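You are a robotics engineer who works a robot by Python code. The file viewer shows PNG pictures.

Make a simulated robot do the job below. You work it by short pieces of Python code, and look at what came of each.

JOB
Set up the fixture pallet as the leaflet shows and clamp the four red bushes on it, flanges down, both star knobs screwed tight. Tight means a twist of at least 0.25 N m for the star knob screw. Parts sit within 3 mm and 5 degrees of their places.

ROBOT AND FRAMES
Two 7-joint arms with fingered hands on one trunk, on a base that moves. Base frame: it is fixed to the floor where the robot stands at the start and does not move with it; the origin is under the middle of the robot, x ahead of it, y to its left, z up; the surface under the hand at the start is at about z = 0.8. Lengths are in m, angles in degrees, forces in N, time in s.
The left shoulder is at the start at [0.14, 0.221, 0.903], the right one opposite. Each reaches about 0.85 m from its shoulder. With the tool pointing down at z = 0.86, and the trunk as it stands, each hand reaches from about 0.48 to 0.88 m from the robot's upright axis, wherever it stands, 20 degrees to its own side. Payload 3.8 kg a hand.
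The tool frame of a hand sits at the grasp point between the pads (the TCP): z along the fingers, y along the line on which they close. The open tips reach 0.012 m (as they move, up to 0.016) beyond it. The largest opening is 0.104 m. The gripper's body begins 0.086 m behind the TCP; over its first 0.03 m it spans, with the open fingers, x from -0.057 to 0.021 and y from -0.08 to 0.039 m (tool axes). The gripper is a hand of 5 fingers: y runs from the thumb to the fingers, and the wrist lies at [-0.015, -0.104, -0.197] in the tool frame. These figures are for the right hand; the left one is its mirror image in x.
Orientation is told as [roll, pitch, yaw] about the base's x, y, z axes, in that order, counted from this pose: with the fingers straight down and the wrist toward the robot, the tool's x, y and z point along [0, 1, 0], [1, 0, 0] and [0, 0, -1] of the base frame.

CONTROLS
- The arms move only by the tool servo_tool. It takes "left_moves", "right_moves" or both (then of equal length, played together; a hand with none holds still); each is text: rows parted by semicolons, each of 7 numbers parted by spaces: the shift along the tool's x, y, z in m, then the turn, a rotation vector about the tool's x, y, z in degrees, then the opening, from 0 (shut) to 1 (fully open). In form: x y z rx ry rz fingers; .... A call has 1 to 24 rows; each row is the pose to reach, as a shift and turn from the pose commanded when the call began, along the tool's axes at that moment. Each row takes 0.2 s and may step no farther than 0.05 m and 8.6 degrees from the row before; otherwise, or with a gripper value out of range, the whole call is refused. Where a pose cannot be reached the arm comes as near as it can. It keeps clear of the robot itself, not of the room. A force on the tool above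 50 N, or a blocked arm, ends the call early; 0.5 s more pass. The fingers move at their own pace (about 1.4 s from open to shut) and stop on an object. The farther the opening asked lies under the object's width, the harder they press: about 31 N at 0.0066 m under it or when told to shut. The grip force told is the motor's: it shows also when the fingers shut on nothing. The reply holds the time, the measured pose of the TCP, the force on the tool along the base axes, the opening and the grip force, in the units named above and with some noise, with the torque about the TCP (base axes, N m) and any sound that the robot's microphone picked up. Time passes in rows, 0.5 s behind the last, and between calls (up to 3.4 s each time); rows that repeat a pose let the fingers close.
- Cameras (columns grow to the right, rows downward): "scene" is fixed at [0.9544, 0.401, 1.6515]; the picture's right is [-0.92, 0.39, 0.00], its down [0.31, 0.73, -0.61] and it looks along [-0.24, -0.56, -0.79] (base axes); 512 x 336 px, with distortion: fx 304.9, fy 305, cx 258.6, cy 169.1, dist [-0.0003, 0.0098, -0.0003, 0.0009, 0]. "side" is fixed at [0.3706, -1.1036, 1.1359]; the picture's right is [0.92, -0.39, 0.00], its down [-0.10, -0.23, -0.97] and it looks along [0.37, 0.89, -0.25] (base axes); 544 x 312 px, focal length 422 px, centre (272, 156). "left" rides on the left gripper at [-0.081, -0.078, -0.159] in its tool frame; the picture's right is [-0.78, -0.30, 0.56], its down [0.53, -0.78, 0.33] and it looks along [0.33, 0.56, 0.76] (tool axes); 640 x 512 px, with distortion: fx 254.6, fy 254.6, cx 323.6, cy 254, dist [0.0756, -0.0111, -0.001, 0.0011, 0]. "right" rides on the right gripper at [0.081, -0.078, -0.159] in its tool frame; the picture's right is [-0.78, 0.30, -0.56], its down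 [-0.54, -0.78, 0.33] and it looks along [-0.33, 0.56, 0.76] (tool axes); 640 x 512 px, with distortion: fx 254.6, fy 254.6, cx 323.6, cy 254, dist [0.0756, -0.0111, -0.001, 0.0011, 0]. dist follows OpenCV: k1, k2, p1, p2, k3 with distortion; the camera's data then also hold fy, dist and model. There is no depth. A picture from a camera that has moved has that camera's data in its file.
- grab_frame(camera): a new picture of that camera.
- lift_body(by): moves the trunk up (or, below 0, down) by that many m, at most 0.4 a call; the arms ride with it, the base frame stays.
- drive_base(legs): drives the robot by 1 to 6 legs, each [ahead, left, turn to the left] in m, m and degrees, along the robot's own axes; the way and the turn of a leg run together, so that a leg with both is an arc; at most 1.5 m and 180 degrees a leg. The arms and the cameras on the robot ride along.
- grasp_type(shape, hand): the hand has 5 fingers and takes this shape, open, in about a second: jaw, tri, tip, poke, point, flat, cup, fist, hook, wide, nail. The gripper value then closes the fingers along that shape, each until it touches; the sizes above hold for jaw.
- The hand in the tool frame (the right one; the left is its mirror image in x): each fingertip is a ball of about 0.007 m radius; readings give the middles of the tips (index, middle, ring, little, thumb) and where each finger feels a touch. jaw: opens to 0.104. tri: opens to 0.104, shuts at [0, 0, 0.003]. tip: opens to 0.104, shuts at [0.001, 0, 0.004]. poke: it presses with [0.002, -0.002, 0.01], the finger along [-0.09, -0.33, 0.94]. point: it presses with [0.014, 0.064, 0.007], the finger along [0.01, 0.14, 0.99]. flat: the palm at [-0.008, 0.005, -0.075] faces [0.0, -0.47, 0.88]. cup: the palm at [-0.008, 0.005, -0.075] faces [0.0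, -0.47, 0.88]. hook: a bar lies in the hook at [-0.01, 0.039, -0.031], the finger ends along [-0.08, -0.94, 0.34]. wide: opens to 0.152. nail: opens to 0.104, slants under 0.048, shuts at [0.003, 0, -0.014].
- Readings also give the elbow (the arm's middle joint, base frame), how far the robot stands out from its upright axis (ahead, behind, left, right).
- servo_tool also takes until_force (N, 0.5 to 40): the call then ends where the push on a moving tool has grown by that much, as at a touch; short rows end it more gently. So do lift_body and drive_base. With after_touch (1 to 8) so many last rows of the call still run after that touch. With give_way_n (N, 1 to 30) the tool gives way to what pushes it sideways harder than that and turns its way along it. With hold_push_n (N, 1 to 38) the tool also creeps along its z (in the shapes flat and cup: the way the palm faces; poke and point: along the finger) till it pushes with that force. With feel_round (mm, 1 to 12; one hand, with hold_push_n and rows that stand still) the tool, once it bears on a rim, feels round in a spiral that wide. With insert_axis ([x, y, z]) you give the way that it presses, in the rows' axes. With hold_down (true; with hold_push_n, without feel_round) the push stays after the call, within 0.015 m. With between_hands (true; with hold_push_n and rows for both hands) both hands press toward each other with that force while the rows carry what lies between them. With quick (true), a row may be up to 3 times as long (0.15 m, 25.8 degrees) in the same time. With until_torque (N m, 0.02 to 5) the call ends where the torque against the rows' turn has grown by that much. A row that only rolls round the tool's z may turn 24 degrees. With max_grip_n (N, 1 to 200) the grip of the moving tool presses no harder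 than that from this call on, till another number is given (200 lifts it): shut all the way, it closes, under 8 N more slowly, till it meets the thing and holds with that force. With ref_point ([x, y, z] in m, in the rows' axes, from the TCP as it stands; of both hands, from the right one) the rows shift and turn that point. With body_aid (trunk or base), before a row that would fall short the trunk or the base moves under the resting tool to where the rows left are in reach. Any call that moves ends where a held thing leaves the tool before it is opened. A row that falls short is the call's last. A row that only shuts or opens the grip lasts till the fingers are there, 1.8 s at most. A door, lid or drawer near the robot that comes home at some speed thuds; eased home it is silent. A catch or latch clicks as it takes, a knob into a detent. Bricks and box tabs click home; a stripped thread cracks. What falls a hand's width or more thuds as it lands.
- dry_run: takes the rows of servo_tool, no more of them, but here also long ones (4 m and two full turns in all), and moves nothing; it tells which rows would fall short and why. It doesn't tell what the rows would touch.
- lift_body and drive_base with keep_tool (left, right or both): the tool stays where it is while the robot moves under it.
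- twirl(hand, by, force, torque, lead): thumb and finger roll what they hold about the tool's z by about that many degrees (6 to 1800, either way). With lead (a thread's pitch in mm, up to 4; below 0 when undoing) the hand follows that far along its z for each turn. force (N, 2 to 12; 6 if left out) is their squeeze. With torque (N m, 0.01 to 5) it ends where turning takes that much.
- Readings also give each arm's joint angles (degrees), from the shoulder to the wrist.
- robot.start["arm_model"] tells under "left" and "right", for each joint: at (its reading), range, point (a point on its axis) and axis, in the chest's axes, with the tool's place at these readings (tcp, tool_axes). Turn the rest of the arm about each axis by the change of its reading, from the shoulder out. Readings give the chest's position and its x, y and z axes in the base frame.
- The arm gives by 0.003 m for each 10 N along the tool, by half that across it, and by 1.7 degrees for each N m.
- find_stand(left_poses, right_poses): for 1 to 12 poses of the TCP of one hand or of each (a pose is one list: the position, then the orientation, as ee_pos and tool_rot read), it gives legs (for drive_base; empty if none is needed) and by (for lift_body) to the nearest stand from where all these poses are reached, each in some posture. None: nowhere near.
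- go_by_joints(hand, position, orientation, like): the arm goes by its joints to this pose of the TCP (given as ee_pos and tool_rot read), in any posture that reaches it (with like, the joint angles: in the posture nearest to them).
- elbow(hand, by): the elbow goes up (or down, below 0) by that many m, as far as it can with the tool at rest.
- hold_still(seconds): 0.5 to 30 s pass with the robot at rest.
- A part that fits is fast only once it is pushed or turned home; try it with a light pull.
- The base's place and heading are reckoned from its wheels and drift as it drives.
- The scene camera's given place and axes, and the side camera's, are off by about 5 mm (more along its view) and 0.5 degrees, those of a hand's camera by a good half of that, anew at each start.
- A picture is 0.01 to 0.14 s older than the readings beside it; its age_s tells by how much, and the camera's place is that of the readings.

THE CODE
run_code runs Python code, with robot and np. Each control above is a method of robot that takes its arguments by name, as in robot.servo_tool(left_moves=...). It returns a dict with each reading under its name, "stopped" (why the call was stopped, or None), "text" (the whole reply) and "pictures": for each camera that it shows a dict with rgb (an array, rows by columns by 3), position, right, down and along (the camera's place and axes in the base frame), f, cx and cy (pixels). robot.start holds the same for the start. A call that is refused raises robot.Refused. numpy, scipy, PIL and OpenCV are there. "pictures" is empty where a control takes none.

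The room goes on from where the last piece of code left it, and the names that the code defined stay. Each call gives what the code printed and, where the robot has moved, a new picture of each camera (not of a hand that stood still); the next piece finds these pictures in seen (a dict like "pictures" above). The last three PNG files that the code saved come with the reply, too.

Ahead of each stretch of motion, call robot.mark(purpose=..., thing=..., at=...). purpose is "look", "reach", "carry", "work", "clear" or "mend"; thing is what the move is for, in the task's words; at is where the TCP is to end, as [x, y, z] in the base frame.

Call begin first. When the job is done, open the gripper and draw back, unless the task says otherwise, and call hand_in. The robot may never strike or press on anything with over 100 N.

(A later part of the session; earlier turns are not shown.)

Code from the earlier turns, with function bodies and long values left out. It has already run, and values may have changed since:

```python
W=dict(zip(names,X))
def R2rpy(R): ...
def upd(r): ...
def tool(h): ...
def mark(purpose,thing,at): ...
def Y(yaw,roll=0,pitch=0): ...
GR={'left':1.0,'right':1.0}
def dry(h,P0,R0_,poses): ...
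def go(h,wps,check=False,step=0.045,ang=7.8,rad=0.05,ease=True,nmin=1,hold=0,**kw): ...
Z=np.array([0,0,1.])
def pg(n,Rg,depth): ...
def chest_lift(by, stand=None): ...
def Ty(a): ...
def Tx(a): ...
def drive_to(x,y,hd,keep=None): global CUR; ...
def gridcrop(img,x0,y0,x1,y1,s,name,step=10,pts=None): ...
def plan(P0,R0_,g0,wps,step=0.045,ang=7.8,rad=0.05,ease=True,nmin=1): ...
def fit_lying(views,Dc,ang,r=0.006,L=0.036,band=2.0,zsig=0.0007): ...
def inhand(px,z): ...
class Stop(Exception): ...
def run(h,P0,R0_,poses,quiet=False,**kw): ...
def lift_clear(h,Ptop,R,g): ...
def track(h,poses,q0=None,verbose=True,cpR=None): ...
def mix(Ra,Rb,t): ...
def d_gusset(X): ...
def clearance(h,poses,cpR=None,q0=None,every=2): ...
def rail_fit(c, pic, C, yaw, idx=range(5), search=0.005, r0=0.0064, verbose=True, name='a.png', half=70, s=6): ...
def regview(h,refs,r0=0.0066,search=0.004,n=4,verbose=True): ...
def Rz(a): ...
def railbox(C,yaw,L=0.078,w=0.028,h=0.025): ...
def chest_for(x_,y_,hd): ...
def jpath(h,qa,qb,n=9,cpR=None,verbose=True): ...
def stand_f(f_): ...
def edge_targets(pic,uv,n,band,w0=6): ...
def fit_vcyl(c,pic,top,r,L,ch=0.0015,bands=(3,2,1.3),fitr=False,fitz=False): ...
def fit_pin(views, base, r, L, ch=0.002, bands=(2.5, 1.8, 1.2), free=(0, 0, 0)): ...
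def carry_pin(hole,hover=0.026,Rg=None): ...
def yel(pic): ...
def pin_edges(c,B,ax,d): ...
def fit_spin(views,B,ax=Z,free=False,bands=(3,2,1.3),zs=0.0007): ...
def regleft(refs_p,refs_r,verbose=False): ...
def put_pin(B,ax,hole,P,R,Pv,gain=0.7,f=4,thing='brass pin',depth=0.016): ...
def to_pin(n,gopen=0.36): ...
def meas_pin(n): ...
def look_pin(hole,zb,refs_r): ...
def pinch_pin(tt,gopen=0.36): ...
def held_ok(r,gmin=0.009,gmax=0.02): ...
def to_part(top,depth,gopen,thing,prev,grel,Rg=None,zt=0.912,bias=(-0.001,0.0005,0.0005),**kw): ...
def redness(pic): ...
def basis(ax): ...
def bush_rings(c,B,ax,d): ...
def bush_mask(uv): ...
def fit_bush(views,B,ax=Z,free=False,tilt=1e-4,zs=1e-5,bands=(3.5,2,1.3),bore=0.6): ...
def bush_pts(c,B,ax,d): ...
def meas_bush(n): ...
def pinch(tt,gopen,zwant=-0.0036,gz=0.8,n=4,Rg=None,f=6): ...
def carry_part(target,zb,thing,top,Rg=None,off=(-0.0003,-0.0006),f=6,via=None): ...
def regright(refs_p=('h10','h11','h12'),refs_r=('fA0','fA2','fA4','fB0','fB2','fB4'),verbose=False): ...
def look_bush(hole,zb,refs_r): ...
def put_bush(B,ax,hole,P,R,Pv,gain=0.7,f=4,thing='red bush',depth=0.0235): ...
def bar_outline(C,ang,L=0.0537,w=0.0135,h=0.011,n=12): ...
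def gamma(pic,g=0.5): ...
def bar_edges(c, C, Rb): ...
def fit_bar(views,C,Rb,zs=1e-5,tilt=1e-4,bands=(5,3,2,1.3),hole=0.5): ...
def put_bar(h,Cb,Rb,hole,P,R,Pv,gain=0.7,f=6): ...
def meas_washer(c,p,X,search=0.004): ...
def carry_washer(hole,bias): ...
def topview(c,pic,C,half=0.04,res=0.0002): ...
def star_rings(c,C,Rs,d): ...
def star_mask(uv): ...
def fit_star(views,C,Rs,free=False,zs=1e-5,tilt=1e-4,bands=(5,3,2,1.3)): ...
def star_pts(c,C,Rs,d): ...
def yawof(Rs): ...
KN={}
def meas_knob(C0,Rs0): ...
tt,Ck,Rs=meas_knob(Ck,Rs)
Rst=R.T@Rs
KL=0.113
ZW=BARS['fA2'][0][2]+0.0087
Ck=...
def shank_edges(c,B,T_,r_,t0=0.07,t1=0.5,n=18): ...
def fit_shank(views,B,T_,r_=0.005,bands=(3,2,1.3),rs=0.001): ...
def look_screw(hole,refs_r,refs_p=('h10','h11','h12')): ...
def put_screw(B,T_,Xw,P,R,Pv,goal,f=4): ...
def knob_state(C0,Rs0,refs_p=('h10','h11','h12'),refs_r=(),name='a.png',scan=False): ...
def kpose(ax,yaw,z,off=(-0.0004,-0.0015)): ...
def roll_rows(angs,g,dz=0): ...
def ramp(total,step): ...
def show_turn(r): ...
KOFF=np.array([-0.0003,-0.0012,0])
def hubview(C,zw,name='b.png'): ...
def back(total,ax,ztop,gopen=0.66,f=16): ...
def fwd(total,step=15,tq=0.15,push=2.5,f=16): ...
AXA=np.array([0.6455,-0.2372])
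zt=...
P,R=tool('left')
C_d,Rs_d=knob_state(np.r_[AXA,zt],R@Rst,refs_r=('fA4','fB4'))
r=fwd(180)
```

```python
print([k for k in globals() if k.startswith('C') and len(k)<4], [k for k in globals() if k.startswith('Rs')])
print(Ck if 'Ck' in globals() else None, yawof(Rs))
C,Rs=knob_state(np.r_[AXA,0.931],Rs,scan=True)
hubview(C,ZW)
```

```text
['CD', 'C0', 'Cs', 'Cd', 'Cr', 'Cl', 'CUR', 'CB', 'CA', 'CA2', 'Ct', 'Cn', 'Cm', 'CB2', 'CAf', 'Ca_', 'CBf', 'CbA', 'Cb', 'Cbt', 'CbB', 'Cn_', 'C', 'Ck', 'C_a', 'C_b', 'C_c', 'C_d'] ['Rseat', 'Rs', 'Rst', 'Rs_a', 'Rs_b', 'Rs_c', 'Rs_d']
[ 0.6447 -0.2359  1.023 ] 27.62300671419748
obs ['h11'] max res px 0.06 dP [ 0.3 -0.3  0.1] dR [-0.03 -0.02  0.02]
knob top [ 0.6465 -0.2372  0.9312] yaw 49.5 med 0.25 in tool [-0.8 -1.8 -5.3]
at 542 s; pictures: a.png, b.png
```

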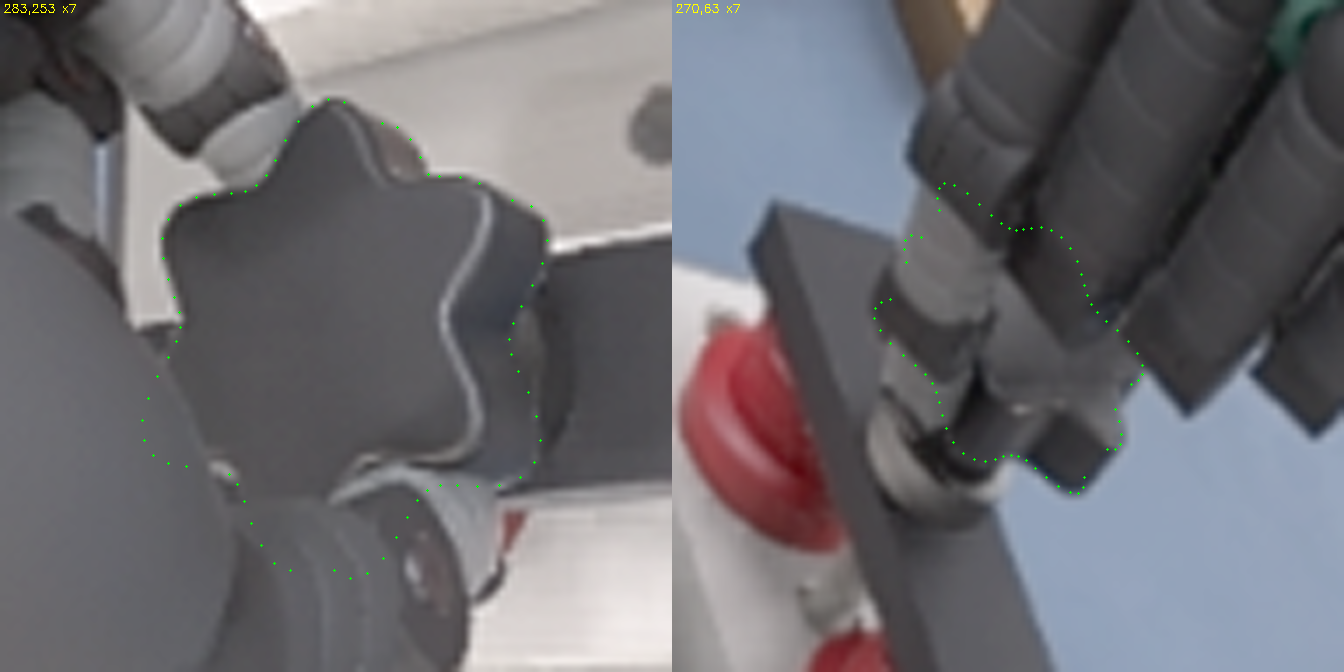

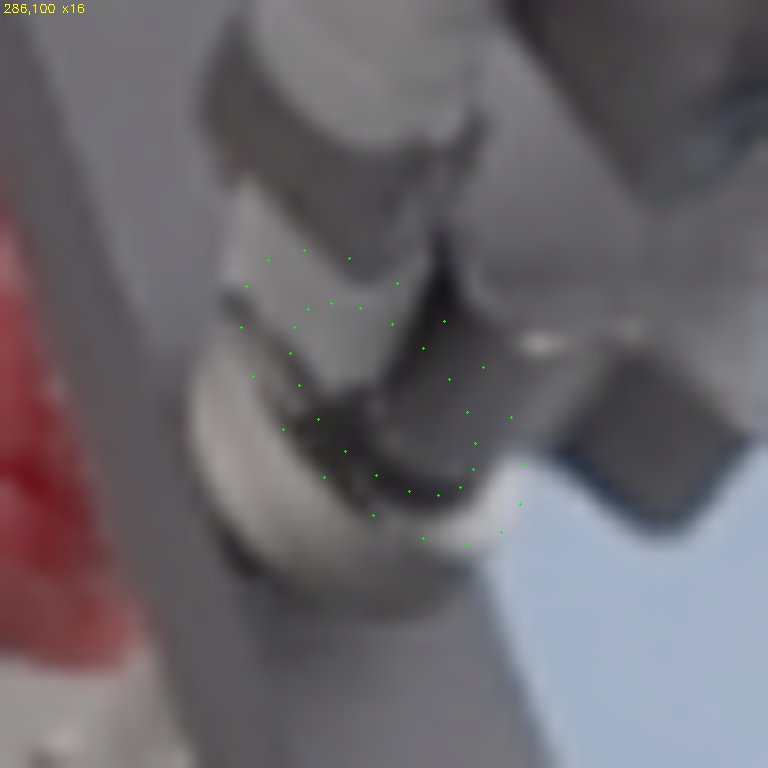

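```python
zt=0.9311
for i in range(2):
    r=back(180,AXA,zt)
    r=fwd(180)
    zt-=0.00075
    if r['stopped']: break
print(r['text'])
```

```text
back: yaw 17.5 off [ 0.  -0.3 -2.9]
   grip 0.0302 15.0 [[0.0004, 0.0163, 0.0045], None, None, None, [-0.0009, -0.0221, 0.0029]] [2.3, 0.2, 0.3]
t 551.4 stopped in row 12 (left hand): the torque grew by the amount asked; the commanded pose is now the measured one gap 0.0302 gf 15.6
   yaw -124.9 z 0.9241 T [0.0, 0.05, 0.03] F [-4.5, -0.5, 0.5] heard None
time_s: 551.4
left_ee_pos: [0.6447, -0.235, 0.9246]
left_tool_rot: [0.5, -0.4, -124.8]
left_force: [-4.5, -0.5, 0.5]
left_ft_torque: [0.0, 0.05, 0.03]
left_finger_gap: 0.0302
left_gripper_force: 15.6
left_shape: tip
left_fingertips: [[-0.0014, 0.0198, 0.0042], [0.0091, -0.0025, -0.0589], [0.0243, -0.0045, -0.0653], [0.0371, -0.0062, -0.0712], [0.0, -0.0243, 0.0021]]
left_touch: [[0.0, 0.0158, 0.0045], -, -, -, [0.0001, -0.0217, 0.0019]]
left_joint angles: [90.8, 23.3, -77.8, 77.7, 107.5, -70.7, -49.1]
left_elbow: [0.6246, 0.1578, 1.0875]
right_ee_pos: [0.5327, -0.4389, 0.9496]
right_tool_rot: [0.0, -0.3, 43.4]
right_force: [0.4, 0.3, 0.2]
right_ft_torque: [0.03, -0.02, -0.01]
right_finger_gap: 0.0508
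right_gripper_force: 0.0
right_shape: tri
right_fingertips: [[0.0086, 0.0335, 0.0047], [-0.0096, 0.0323, 0.0035], [-0.0256, -0.0067, -0.055], [-0.0362, -0.0092, -0.0607], [0.0001, -0.0337, 0.0031]]
right_joint angles: [78.6, 68.9, -60.8, 96.8, 109.7, -73.2, -45.4]
right_elbow: [0.1455, -0.4908, 1.0892]
left joints allow a turn about the tool's z of: [60.0, -210.0]
trunk travel left (down, up): [-0.204, 0.252]
robot x, y, heading: [0.1892, 0.0222, -25.7]
stands out: [0.609, 0.351, 0.384, 0.554]
chest position: [0.2051, 0.0174, 1.1314]
chest axes: [[0.8872, -0.4304, -0.1662], [0.4363, 0.8998, -0.0005], [0.1498, -0.072, 0.9861]]
stopped in row 12 (left hand): the torque grew by the amount asked; the commanded pose is now the measured one
at 551 s; pictures: scene, left, side
```

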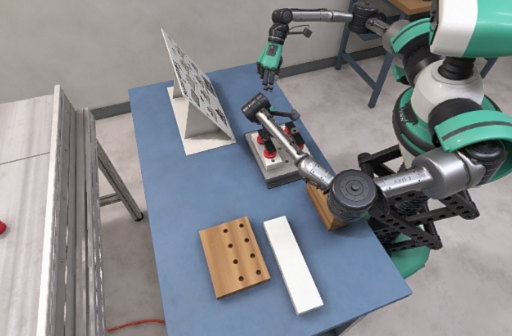

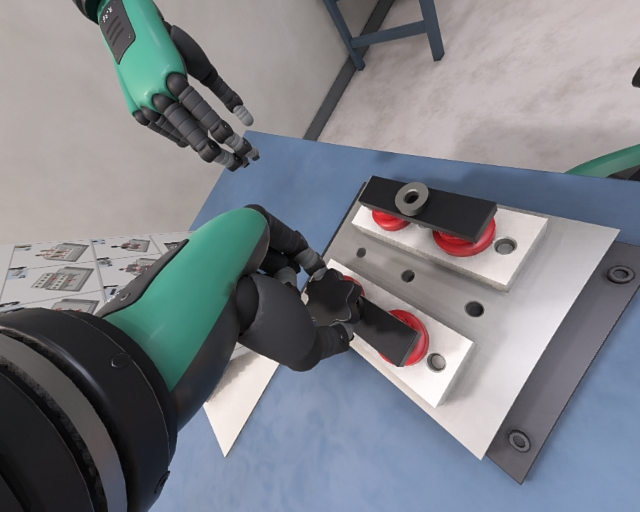

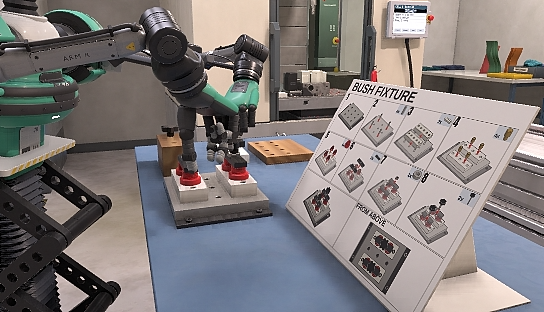

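```python
C_e,Rs_e=knob_state(np.r_[AXA,0.9305],Rs,scan=True)
r=fwd(42,step=3,tq=0.35,push=2.5,f=28)
print(r['text'])
C_f,Rs_f=knob_state(C_e,Rs_e,scan=True,name='b.png')
```

```text
obs ['h10', 'h11', 'h12'] max res px 0.33 dP [-0.9 -0.6  0.1] dR [-0.03  0.05  0.01]
knob top [ 0.6465 -0.2383  0.9295] yaw 84.9 med 0.22 in tool [-0.2 -2.3 -5.3]
t 554.0 stopped in row 7 (left hand): the torque grew by the amount asked; the commanded pose is now the measured one gap 0.0264 gf 27.8
   yaw -141.8 z 0.9246 T [-0.01, -0.05, 0.34] F [-1.8, 0.1, 0.5] heard None
time_s: 554.0
left_ee_pos: [0.6466, -0.2361, 0.9231]
left_tool_rot: [0.6, -0.2, -141.6]
left_force: [-1.8, 0.1, 0.5]
left_ft_torque: [-0.01, -0.05, 0.34]
left_finger_gap: 0.0264
left_gripper_force: 27.8
left_shape: tip
left_fingertips: [[-0.0008, 0.0183, 0.0049], [0.0091, -0.0025, -0.0589], [0.0243, -0.0045, -0.0653], [0.0371, -0.0062, -0.0712], [-0.0066, -0.0241, 0.0025]]
left_touch: [[-0.0003, 0.0174, 0.0038], -, -, -, [-0.0037, -0.0213, 0.0027]]
left_joint angles: [90.5, 16.5, -75.4, 66.4, 111.4, -82.3, -68.1]
left_elbow: [0.6205, 0.1238, 1.0872]
right_ee_pos: [0.5316, -0.4395, 0.9488]
right_tool_rot: [0.1, -0.3, 43.4]
right_force: [0.0, -0.3, -0.5]
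right_ft_torque: [-0.02, 0.0, 0.02]
right_finger_gap: 0.0508
right_gripper_force: 0.0
right_shape: tri
right_fingertips: [[0.0086, 0.0335, 0.0047], [-0.0096, 0.0323, 0.0035], [-0.0256, -0.0067, -0.055], [-0.0362, -0.0092, -0.0607], [0.0001, -0.0337, 0.0031]]
right_joint angles: [78.6, 68.9, -60.8, 96.8, 109.7, -73.2, -45.4]
right_elbow: [0.1455, -0.4908, 1.0892]
left joints allow a turn about the tool's z of: [50.0, -230.0]
trunk travel left (down, up): [-0.204, 0.252]
robot x, y, heading: [0.1892, 0.022, -25.7]
stands out: [0.642, 0.35, 0.352, 0.554]
chest position: [0.205, 0.0177, 1.1291]
chest axes: [[0.8873, -0.4301, -0.1666], [0.4362, 0.8999, 0.0], [0.1499, -0.0727, 0.986]]
stopped in row 7 (left hand): the torque grew by the amount asked; the commanded pose is now the measured one
obs ['h10', 'h11'] max res px 0.11 dP [-0.1 -0.5  0.2] dR [-0.04  0.01  0.02]
knob top [ 0.6465 -0.2375  0.9302] yaw 139.6 med 0.15 in tool [-3.  -2.3 -5.5]
at 554 s; pictures: scene, left, side, a.png, b.png
```

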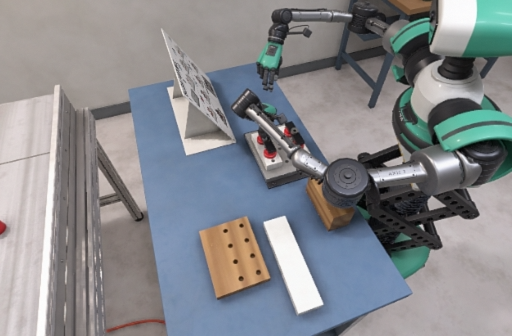

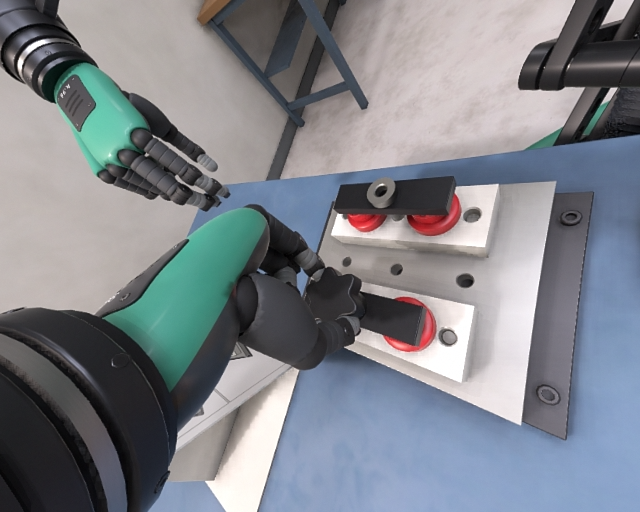

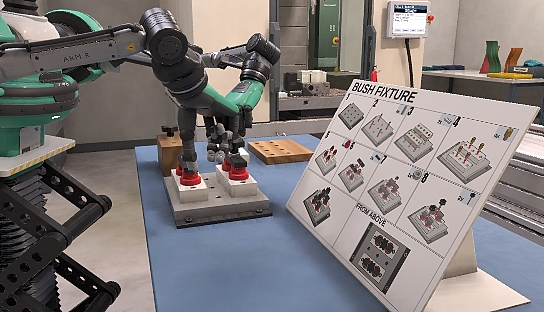

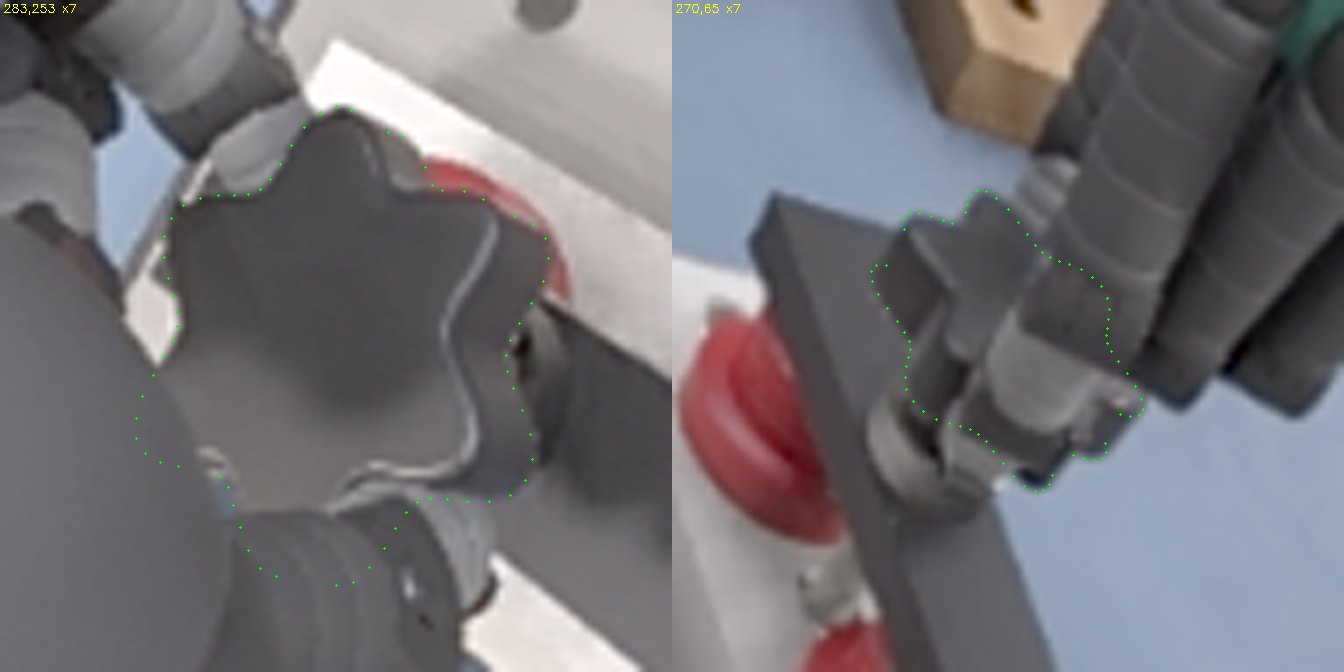

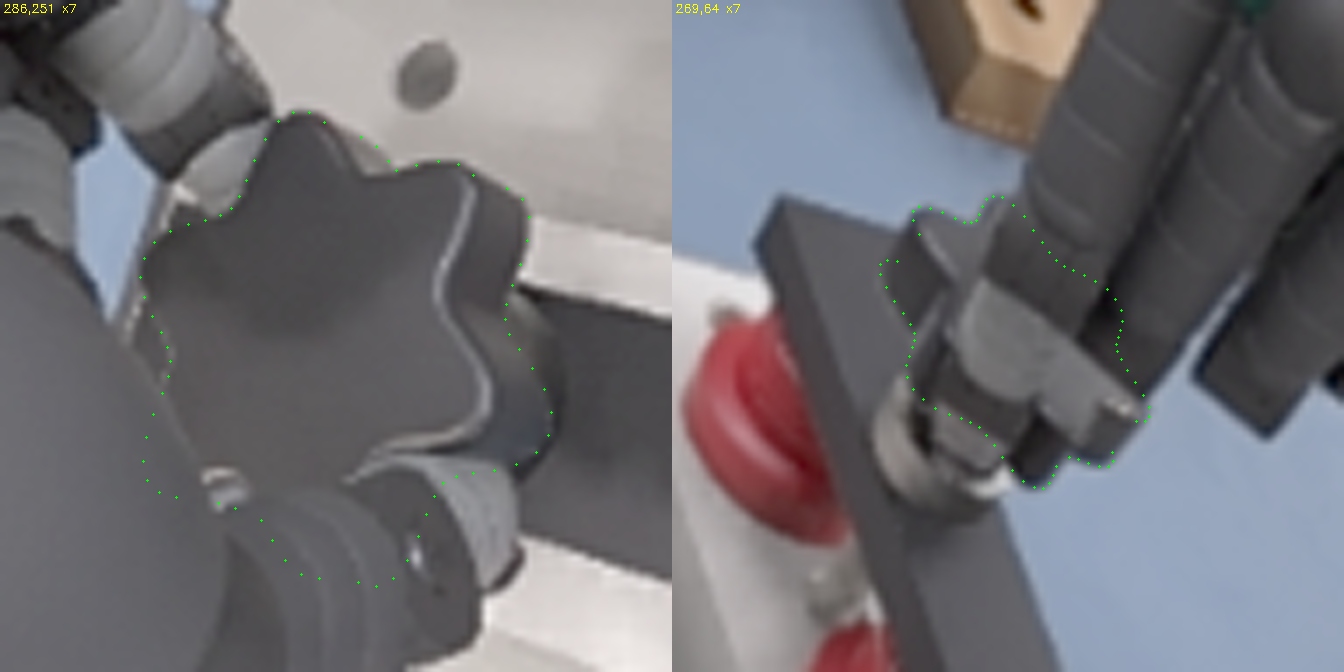

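```python
P,R=tool('left'); Rk=Y(-123.5); top=KN['k1'][0]
Pg=top-Z*0.006-Rk@np.array([-0.0003,-0.001,0.0034])
hov=np.r_[Pg[:2],0.945]
poses=[(P,R,0.6)]+plan(P,R,0.6,[(P+Z*0.05,None,0.6),(np.r_[hov[:2],0.98],Rk,0.6),(hov,Rk,0.6)],rad=0.035)
print(len(poses)); print(dry('left',P,R,poses)); o=clearance('left',poses,every=2)
```

```text
13
every row is in reach
left fingertips at the last pose, as now bent (base frame): [[0.549, 0.059, 0.94], [0.569, 0.072, 1.003], [0.584, 0.066, 1.009], [0.594, 0.06, 1.015], [0.568, 0.099, 0.942]]
0 [ 0.647 -0.241  0.925] [ 91  16 -75  65 111 -83 -68] e 0.000 leaf hand 0.150 arm 0.220 gus 0.227 zmin 0.995 wr [ 0.74 -0.19  1.12] el [0.62 0.12 1.09]
2 [ 0.64  -0.216  0.974] [ 94  22 -73  75 113 -84 -60] e 0.000 leaf hand 0.193 arm 0.266 gus 0.253 zmin 1.044 wr [ 0.73 -0.16  1.17] el [0.63 0.15 1.1 ]
4 [ 0.617 -0.137  0.976] [ 91  40 -71  98 114 -80 -51] e 0.000 leaf hand 0.253 arm 0.348 gus 0.322 zmin 1.046 wr [ 0.7  -0.07  1.17] el [0.63 0.24 1.1 ]
6 [ 0.594 -0.057  0.978] [ 89  58 -69 115 117 -78 -48] e 0.000 leaf hand 0.321 arm 0.433 gus 0.395 zmin 1.048 wr [0.67 0.01 1.17] el [0.6  0.33 1.1 ]
8 [0.571 0.023 0.979] [ 87  77 -66 128 122 -76 -50] e 0.000 leaf hand 0.395 arm 0.519 gus 0.472 zmin 1.049 wr [0.64 0.1  1.18] el [0.54 0.41 1.11]
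10 [0.558 0.07  0.962] [ 85  90 -68 134 125 -73 -56] e 0.000 leaf hand 0.433 arm 0.564 gus 0.515 zmin 1.032 wr [0.63 0.15 1.16] el [0.49 0.45 1.13]
12 [0.558 0.07  0.945] [ 83  90 -69 135 123 -71 -58] e 0.000 leaf hand 0.429 arm 0.560 gus 0.514 zmin 1.015 wr [0.63 0.15 1.14] el [0.49 0.45 1.13]
at 554 s; pictures: scene, side
```

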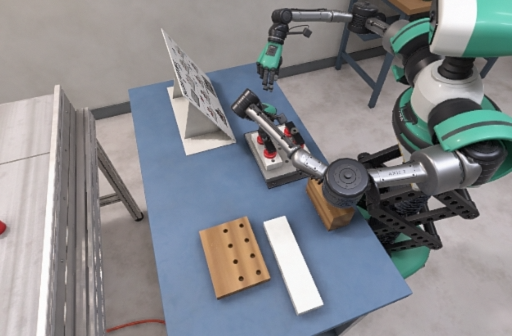

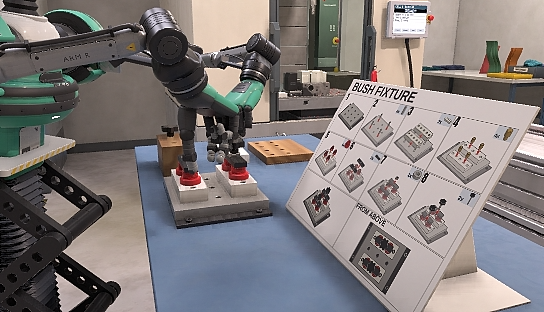

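```python
mark('clear','star knob',P+Z*0.03)
r=run('left',P,R,[(P,R,0.6)],quiet=True,max_grip_n=16)
print(r['left_ft_torque'],r['left_force'],r['left_finger_gap'])
mark('reach','star knob',Pg)
P,R=tool('left')
poses=plan(P,R,0.6,[(P+Z*0.05,R,0.6),(np.r_[hov[:2],0.98],Rk,0.6),(hov,Rk,0.6)],rad=0.03)
r=run('left',P,R,poses)
tt,Ck,Rs=meas_knob(KN['k1'][0],KN['k1'][1])
```

```text
[0.02, -0.01, 0.0] [-0.2, -0.2, -0.2] 0.0616
t=558.5 stop=None P=[0.5568 0.0714 0.9456] rpy=[   0.1   -0.4 -123.4] F=[0.4, -0.3, 0.2] T=[0.01, -0.02, -0.01] gap=0.0613 gf=0.0 q=[78.6, 91.7, -65.3, 135.3, 124.1, -70.8, -58.3] elb=[0.4838, 0.4473, 1.1289]
   | left joints allow a turn about the tool's z of: [160.0, -20.0]
[0.5577 0.0708 0.914 ] yaw 26.8 med 0.15 top in tool [ 1.  -0.1 31.6]
at 558 s; pictures: scene, left, side, b.png
```

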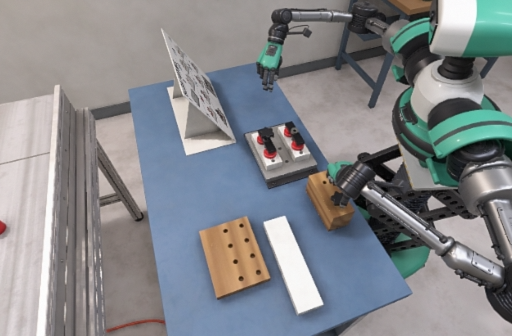

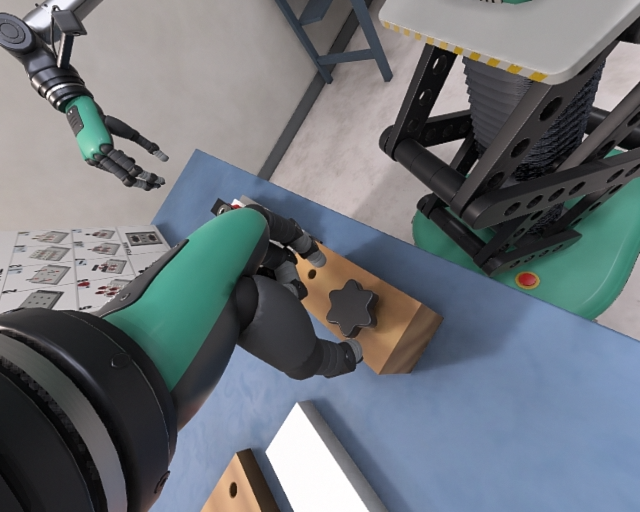

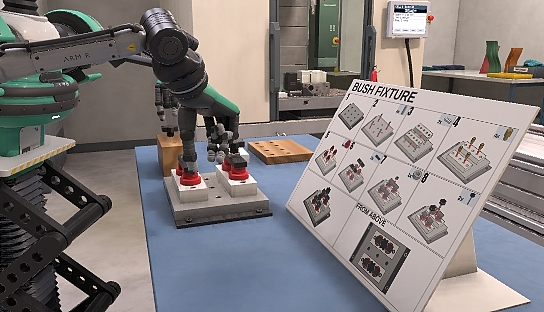

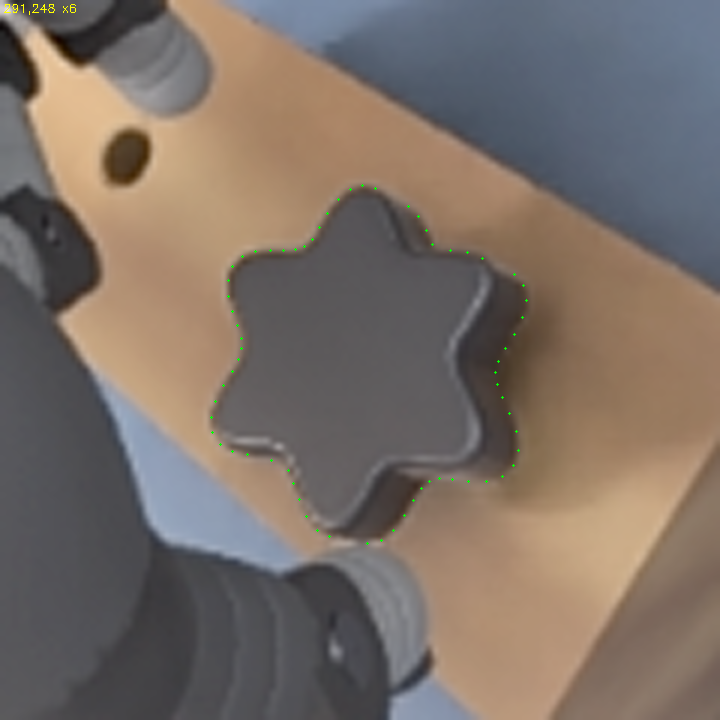

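```python
top=Ck.copy(); Pg=top-Z*0.006-Rk@np.array([-0.0003,-0.001,0.0034])
r=go('left',[(Pg,Rk,0.6)],step=0.02)
tt,Ck,Rs=meas_knob(Ck,Rs)
```

```text
t=559.7 stop=None P=[0.5583 0.0693 0.9124] rpy=[  -0.     0.2 -123.4] F=[-0.3, -0.1, -0.1] T=[0.01, 0.04, 0.03] gap=0.0613 gf=0.0 q=[74.6, 90.9, -68.2, 135.2, 119.4, -66.8, -60.2] elb=[0.488, 0.4496, 1.1241]
   | left joints allow a turn about the tool's z of: [160.0, -20.0]
[0.558  0.0691 0.914 ] yaw 26.6 med 0.15 top in tool [-0.1  0.3 -1.6]
at 560 s; pictures: scene, left, side, b.png
```

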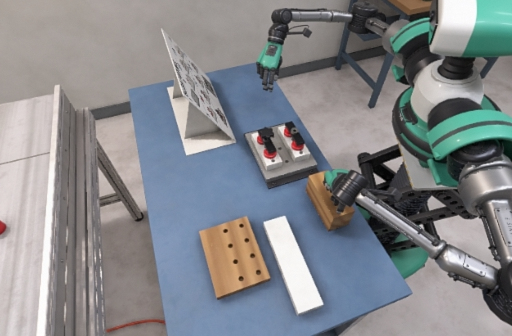

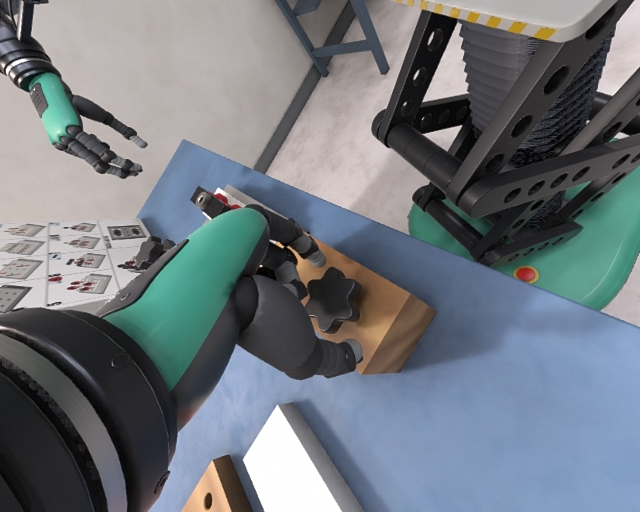

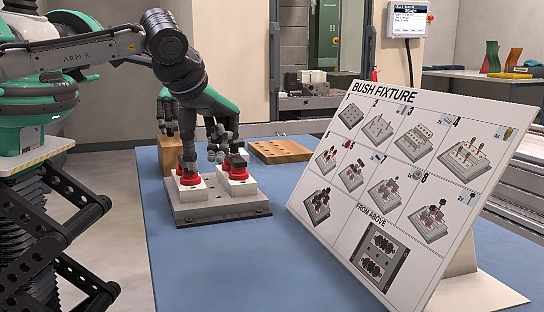

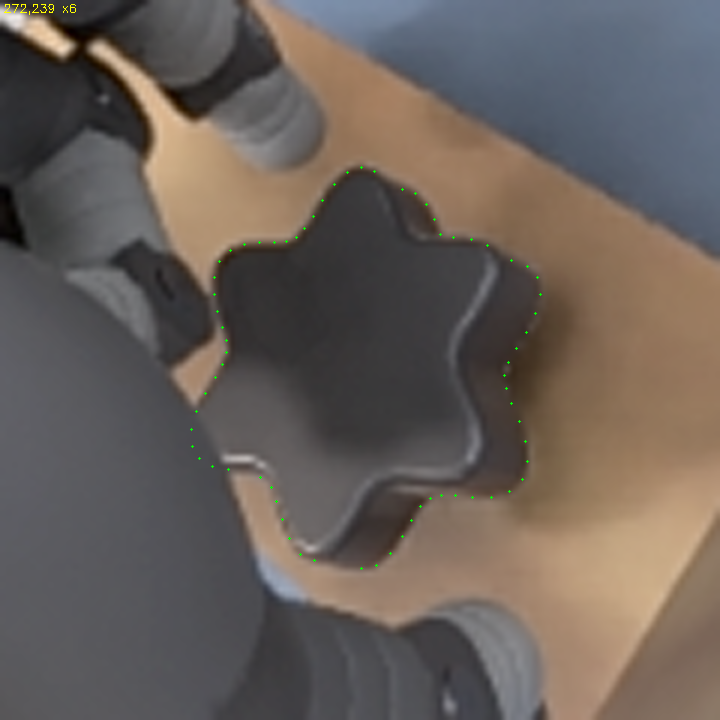

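```python
r=pinch(tt,0.6,zwant=-0.003,gz=0.7,n=5,Rg=Rk,f=8)
print(r['left_touch'])
tt,Ck,Rs=meas_knob(Ck,Rs)
P,R=tool('left'); Kt=R.T@(Ck-P); Rst=R.T@Rs
hole=np.array([0.5425,-0.2304,ZW])
for yw in (15,):
    Rk2=Y(yw); Pe=hole+Z*(KL+0.007)-Rk2@Kt
    up=P+Z*0.116
    pl1=plan(P,R,0,[(up,R,0)],step=0.03)
    pl2=plan(up,R,0,[(np.r_[Pe[:2],1.04]+np.array([0,0.05,0]),None,0),(Pe,Rk2,0)],rad=0.03)
    print(yw,len(pl1),len(pl2),dry('left',P,R,pl1+pl2)); o=clearance('left',pl1+pl2,every=3)
```

```text
t=562.3 stop=None P=[0.5582 0.0686 0.9102] rpy=[  -0.1    0.2 -123.4] F=[0.2, -0.4, 1.0] T=[-0.04, 0.04, 0.0] gap=0.0312 gf=8.5 q=[74.5, 90.6, -68.2, 135.1, 119.1, -66.7, -60.0] elb=[0.49, 0.45, 1.124]
   | left_mean force: [-0.03, -0.01, 0.27]
   | left_touch: [[-0.0003, 0.0182, 0.0043], -, -, -, [-0.0004, -0.0204, 0.0035]]
   | right_mean force: [-0.08, -0.08, -0.3]
   | left joints allow a turn about the tool's z of: [160.0, -20.0]
[ 0.4  0.3 -1.2] [-0.0002, 0.0221, 0.0039] [0.0001, -0.0249, 0.0032]
[[-0.0003, 0.0182, 0.0043], None, None, None, [-0.0004, -0.0204, 0.0035]]
[0.558  0.0702 0.914 ] yaw 26.5 med 0.21 top in tool [-1.1 -1.2 -3.8]
15 7 21 every row is in reach
left fingertips at the last pose, as now bent (base frame): [[0.563, -0.22, 1.017], [0.536, -0.218, 1.076], [0.529, -0.204, 1.084], [0.526, -0.192, 1.089], [0.518, -0.232, 1.018]]
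0 [0.558 0.069 0.924] [ 76  90 -67 135 121 -69 -59] e 0.000 leaf hand 0.420 arm 0.553 gus 0.511 zmin 0.994 wr [0.63 0.15 1.12] el [0.49 0.45 1.12]
3 [0.558 0.069 1.   ] [ 84  88 -59 133 129 -78 -52] e 0.000 leaf hand 0.443 arm 0.572 gus 0.519 zmin 1.070 wr [0.63 0.15 1.2 ] el [0.5  0.44 1.13]
6 [0.558 0.069 1.026] [ 86  86 -57 131 131 -82 -49] e 0.000 leaf hand 0.452 arm 0.579 gus 0.525 zmin 1.096 wr [0.63 0.15 1.22] el [0.51 0.44 1.13]
9 [0.556 0.027 1.029] [ 88  83 -57 136 120 -72 -24] e 0.000 leaf hand 0.421 arm 0.574 gus 0.493 zmin 1.098 wr [0.6  0.12 1.23] el [0.52 0.43 1.13]
12 [ 0.553 -0.022  1.031] [ 93  74 -59 141 100 -71  14] e 0.000 leaf hand 0.393 arm 0.564 gus 0.464 zmin 1.101 wr [0.55 0.08 1.23] el [0.55 0.4  1.13]
15 [ 0.55  -0.071  1.034] [ 99  58 -65 141  81 -82  51] e 0.000 leaf hand 0.373 arm 0.547 gus 0.443 zmin 1.104 wr [0.51 0.03 1.23] el [0.6  0.33 1.13]
18 [ 0.547 -0.121  1.037] [105  38 -72 134  71 -98  81] e 0.000 leaf hand 0.350 arm 0.527 gus 0.410 zmin 1.107 wr [ 0.47 -0.05  1.23] el [0.63 0.23 1.16]
21 [ 0.544 -0.17   1.038] [ 109   20  -78  120   70 -112  104] e 0.000 leaf hand 0.321 arm 0.498 gus 0.376 zmin 1.108 wr [ 0.45 -0.13  1.24] el [0.62 0.14 1.18]
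24 [ 0.543 -0.214  1.026] [ 117    7  -88  103   78 -113  124] e 0.000 leaf hand 0.295 arm 0.468 gus 0.346 zmin 1.096 wr [ 0.44 -0.21  1.22] el [0.59 0.08 1.21]
27 [ 0.543 -0.229  1.021] [ 119    2  -91   96   82 -113  129] e 0.000 leaf hand 0.287 arm 0.458 gus 0.337 zmin 1.091 wr [ 0.44 -0.24  1.22] el [0.58 0.06 1.22]
at 562 s; pictures: scene, left, side, b.png
```

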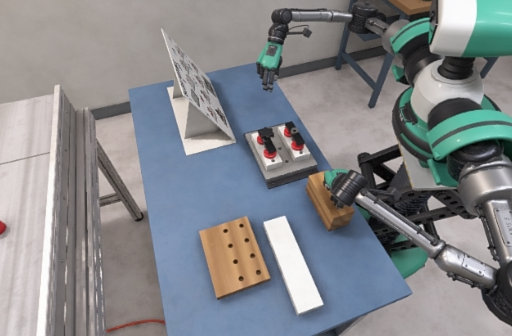

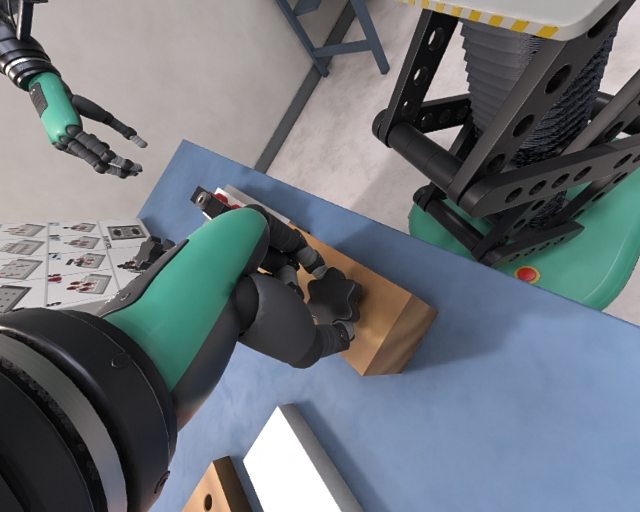

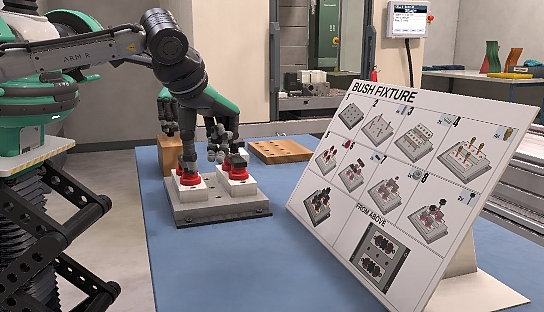

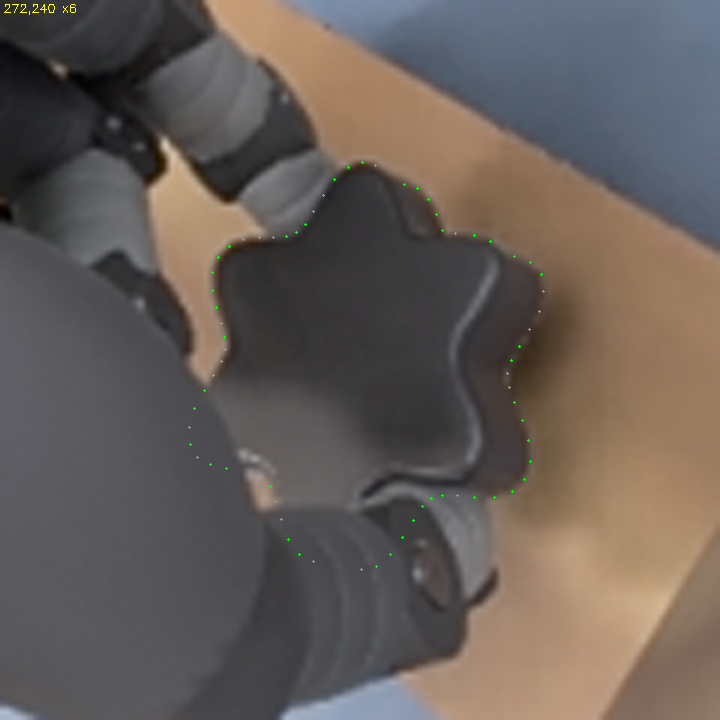

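```python
Rk2=Y(-60); Pe=hole+Z*(KL+0.007)-Rk2@Kt
P,R=tool('left'); up=P+Z*0.118
poses=plan(P,R,0,[(P+Z*0.125,R,0),(np.r_[Pe[:2],1.036],Rk2,0),(Pe,Rk2,0)],rad=0.028,step=0.035)
for p in poses: print(np.round(p[0],3),'tip z %.3f'%(p[0][2]+0.0038-KL),round(R2rpy(p[1])[2]))
print(dry('left',P,R,poses))
print([(j['range']) for j in robot.start['arm_model']['left']['joints']] if 'joints' in robot.start['arm_model']['left'] else robot.start['arm_model']['left'])
```

```text
[0.558 0.069 0.928] tip z 0.818 -123
[0.558 0.069 0.962] tip z 0.853 -123
[0.558 0.069 0.997] tip z 0.887 -123
[0.558 0.061 1.029] tip z 0.920 -123
[0.556 0.027 1.035] tip z 0.926 -115
[ 0.555 -0.007  1.035] tip z 0.926 -108
[ 0.553 -0.042  1.036] tip z 0.926 -100
[ 0.551 -0.076  1.036] tip z 0.926 -93
[ 0.55  -0.111  1.036] tip z 0.926 -85
[ 0.548 -0.145  1.036] tip z 0.927 -77
[ 0.546 -0.18   1.036] tip z 0.927 -70
[ 0.545 -0.207  1.036] tip z 0.927 -64
[ 0.544 -0.226  1.032] tip z 0.923 -60
[ 0.544 -0.231  1.024] tip z 0.915 -60
[ 0.544 -0.231  1.021] tip z 0.911 -60
every row is in reach
left fingertips at the last pose, as now bent (base frame): [[0.554, -0.246, 1.017], [0.548, -0.22, 1.076], [0.56, -0.209, 1.084], [0.57, -0.203, 1.089], [0.53, -0.206, 1.018]]
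{'at': [144.94, 36.36, -59.52, 95.31, 83.92, -115.17, 55.5], 'range': [[-66.0, 170.0], [-23.0, 147.0], [-147.0, 147.0], [2.0, 144.0], [-164.0, 164.0], [-115.0, 115.0], [-172.0, 172.0]], 'point': [[0.0395, 0.1521, 0.0001], [0.0395, 0.2211, 0.0001], [0.08, 0.2731, 0.0579], [0.1709, 0.3737, 0.2137], [0.167, 0.311, 0.3028], [0.1303, 0.1446, 0.4467], [0.18, 0.1446, 0.4231]], 'axis': [[0.0, -1.0, 0.0], [-0.8188, 0.0, 0.5741], [-0.4623, -0.5928, -0.6594], [0.8783, -0.4085, -0.2485], [0.1643, 0.7459, -0.6454], [-0.3535, -0.5664, -0.7445], [-0.9033, 0.0, 0.4289]], 'slides': [False, False, False, False, False, False, False], 'tcp': [0.3143, 0.1296, 0.3203], 'tool_axes': [[0.0, 1.0, 0.0], [0.8862, 0.0, 0.4633], [0.4633, 0.0, -0.8862]]}
at 562 s; pictures: scene, side
```

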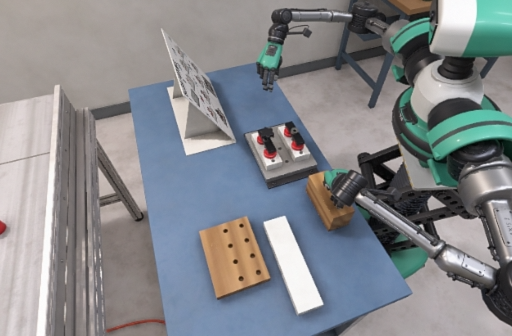

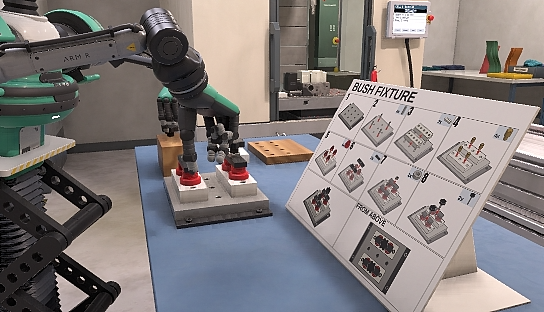

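```python
P,R=tool('left')
lift=[(P+Z*z,R,0) for z in (0.008,0.024,0.046,0.07,0.092,0.11)]
rest=plan(P+Z*0.11,R,0,[(P+Z*0.126+np.array([0,-0.025,0]),None,0),(np.r_[Pe[:2],1.036],Rk2,0),(Pe,Rk2,0)],rad=0.014,step=0.035)
mark('carry','star knob',Pe)
r=run('left',P,R,lift+rest,max_grip_n=8)
B,T_,Xw,P,R,Pv=look_screw(hole,['fB0','fB4'])
```

```text
t=566.4 stop=None P=[ 0.5418 -0.2283  1.0192] rpy=[ -0.3  -0.1 -60.1] F=[-0.9, -0.8, -1.4] T=[0.0, 0.02, 0.02] gap=0.0315 gf=7.8 q=[105.7, 26.1, -79.1, 116.6, 69.8, -79.1, 58.3] elb=[0.6291, 0.1707, 1.1596]
   | left_touch: [[0.0, 0.0181, 0.0041], -, -, -, [-0.0005, -0.0205, 0.0026]]
   | left joints allow a turn about the tool's z of: [190.0, -150.0]
obs ['h10', 'h12', 'fB0'] max res px 0.23 dP [ 0.4 -1.2  0.3] dR [-0.15 -0.06 -0.09]
washer vs aim [ 0.5  0.3 -0.9] 0.16 | head in tool [-0.6 -1.2 -3.8] | tip-washer [-1.8 -0.2  6.8] head-washer [-1.4  1.1] r 4.8 med 0.10
at 566 s; pictures: scene, left, side, a.png
```

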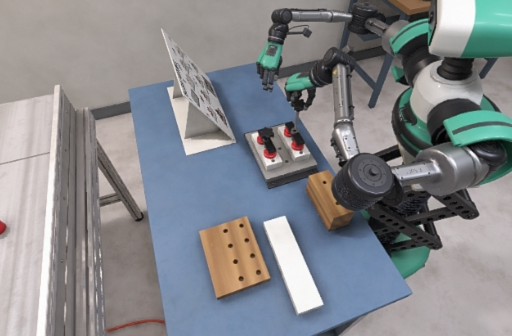

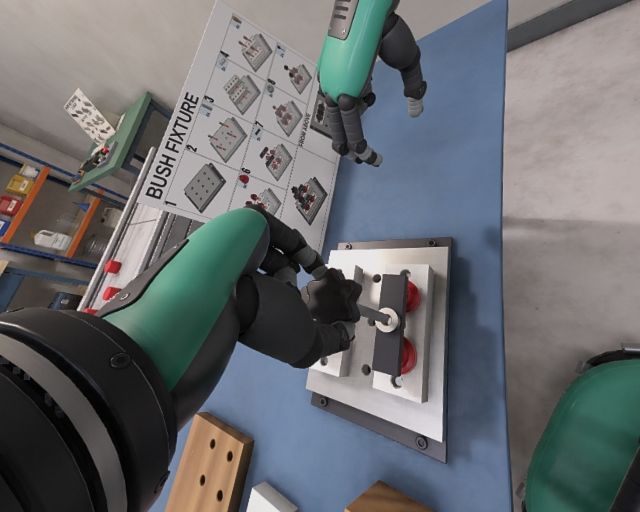

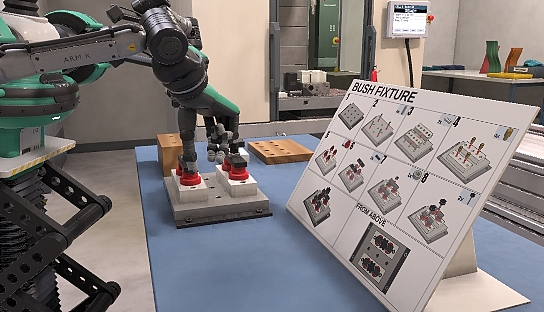

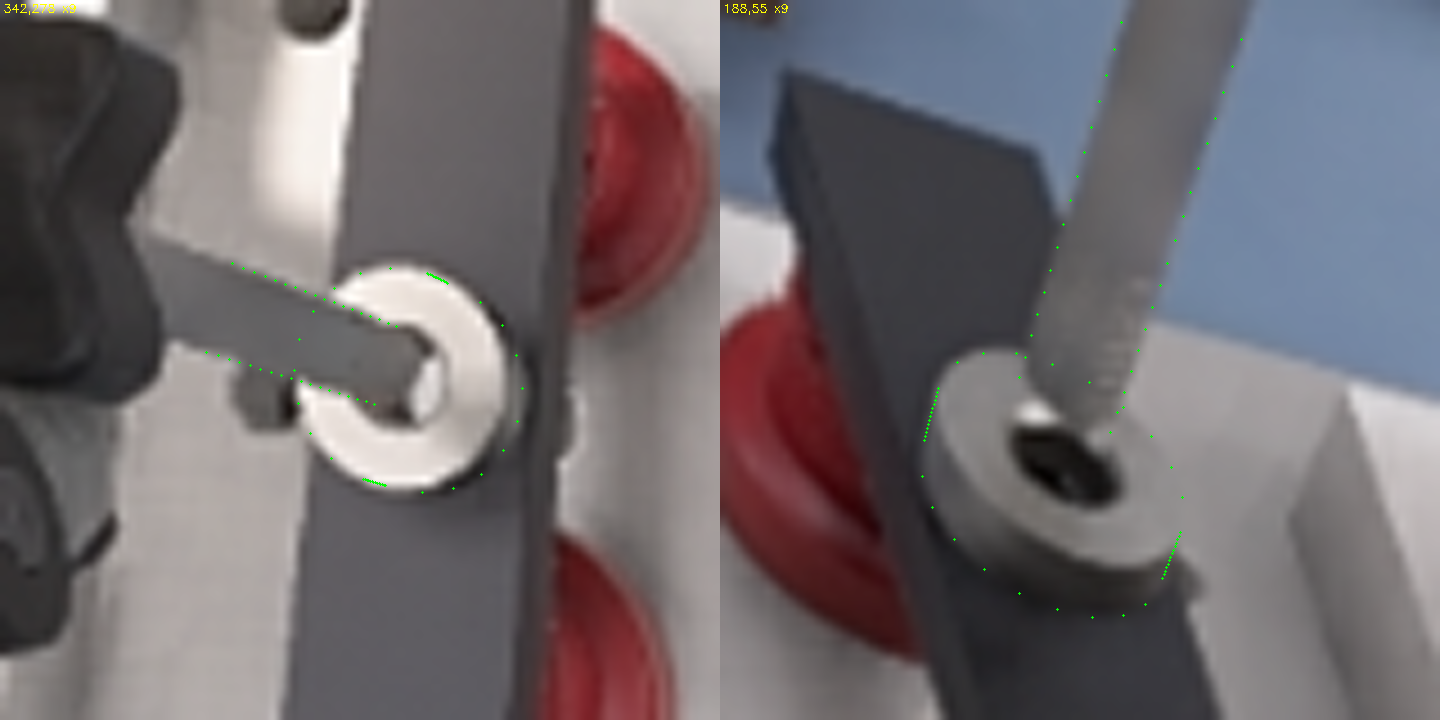

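```python
goal=(W['h01']+W['fB2'])/2
print(goal, Xw)
r=put_screw(B,T_,Xw,P,R,Pv,goal)
```

```text
[ 0.5425 -0.2311  0.841 ] [ 0.543  -0.2301  0.9034]
t=571.2 stop=stopped in row 18 (left hand): the force on the tool changed by as much as was asked; the commanded pose now lies on the row's line, as far along as the tool got P=[ 0.5428 -0.2312  0.9319] rpy=[ -0.3  -0.2 -60.1] F=[-0.9, 0.8, -0.5] T=[0.02, -0.02, 0.0] gap=0.0337 gf=8.4 q=[97.2, 26.9, -87.2, 118.6, 57.0, -73.0, 61.9] elb=[0.6279, 0.1734, 1.1147]
   | left_touch: [[0.0003, 0.0176, 0.0032], -, -, -, [0.0006, -0.0211, 0.003]]
   | left joints allow a turn about the tool's z of: [210.0, -130.0]
   | stopped in row 18 (left hand): the force on the tool changed by as much as was asked; the commanded pose now lies on the row's line, as far along as the tool got
tip below washer top mm 80.5 shift [ 1.  -2.9] wanted [ 0.9 -2.2]
at 571 s; pictures: scene, left, side
```

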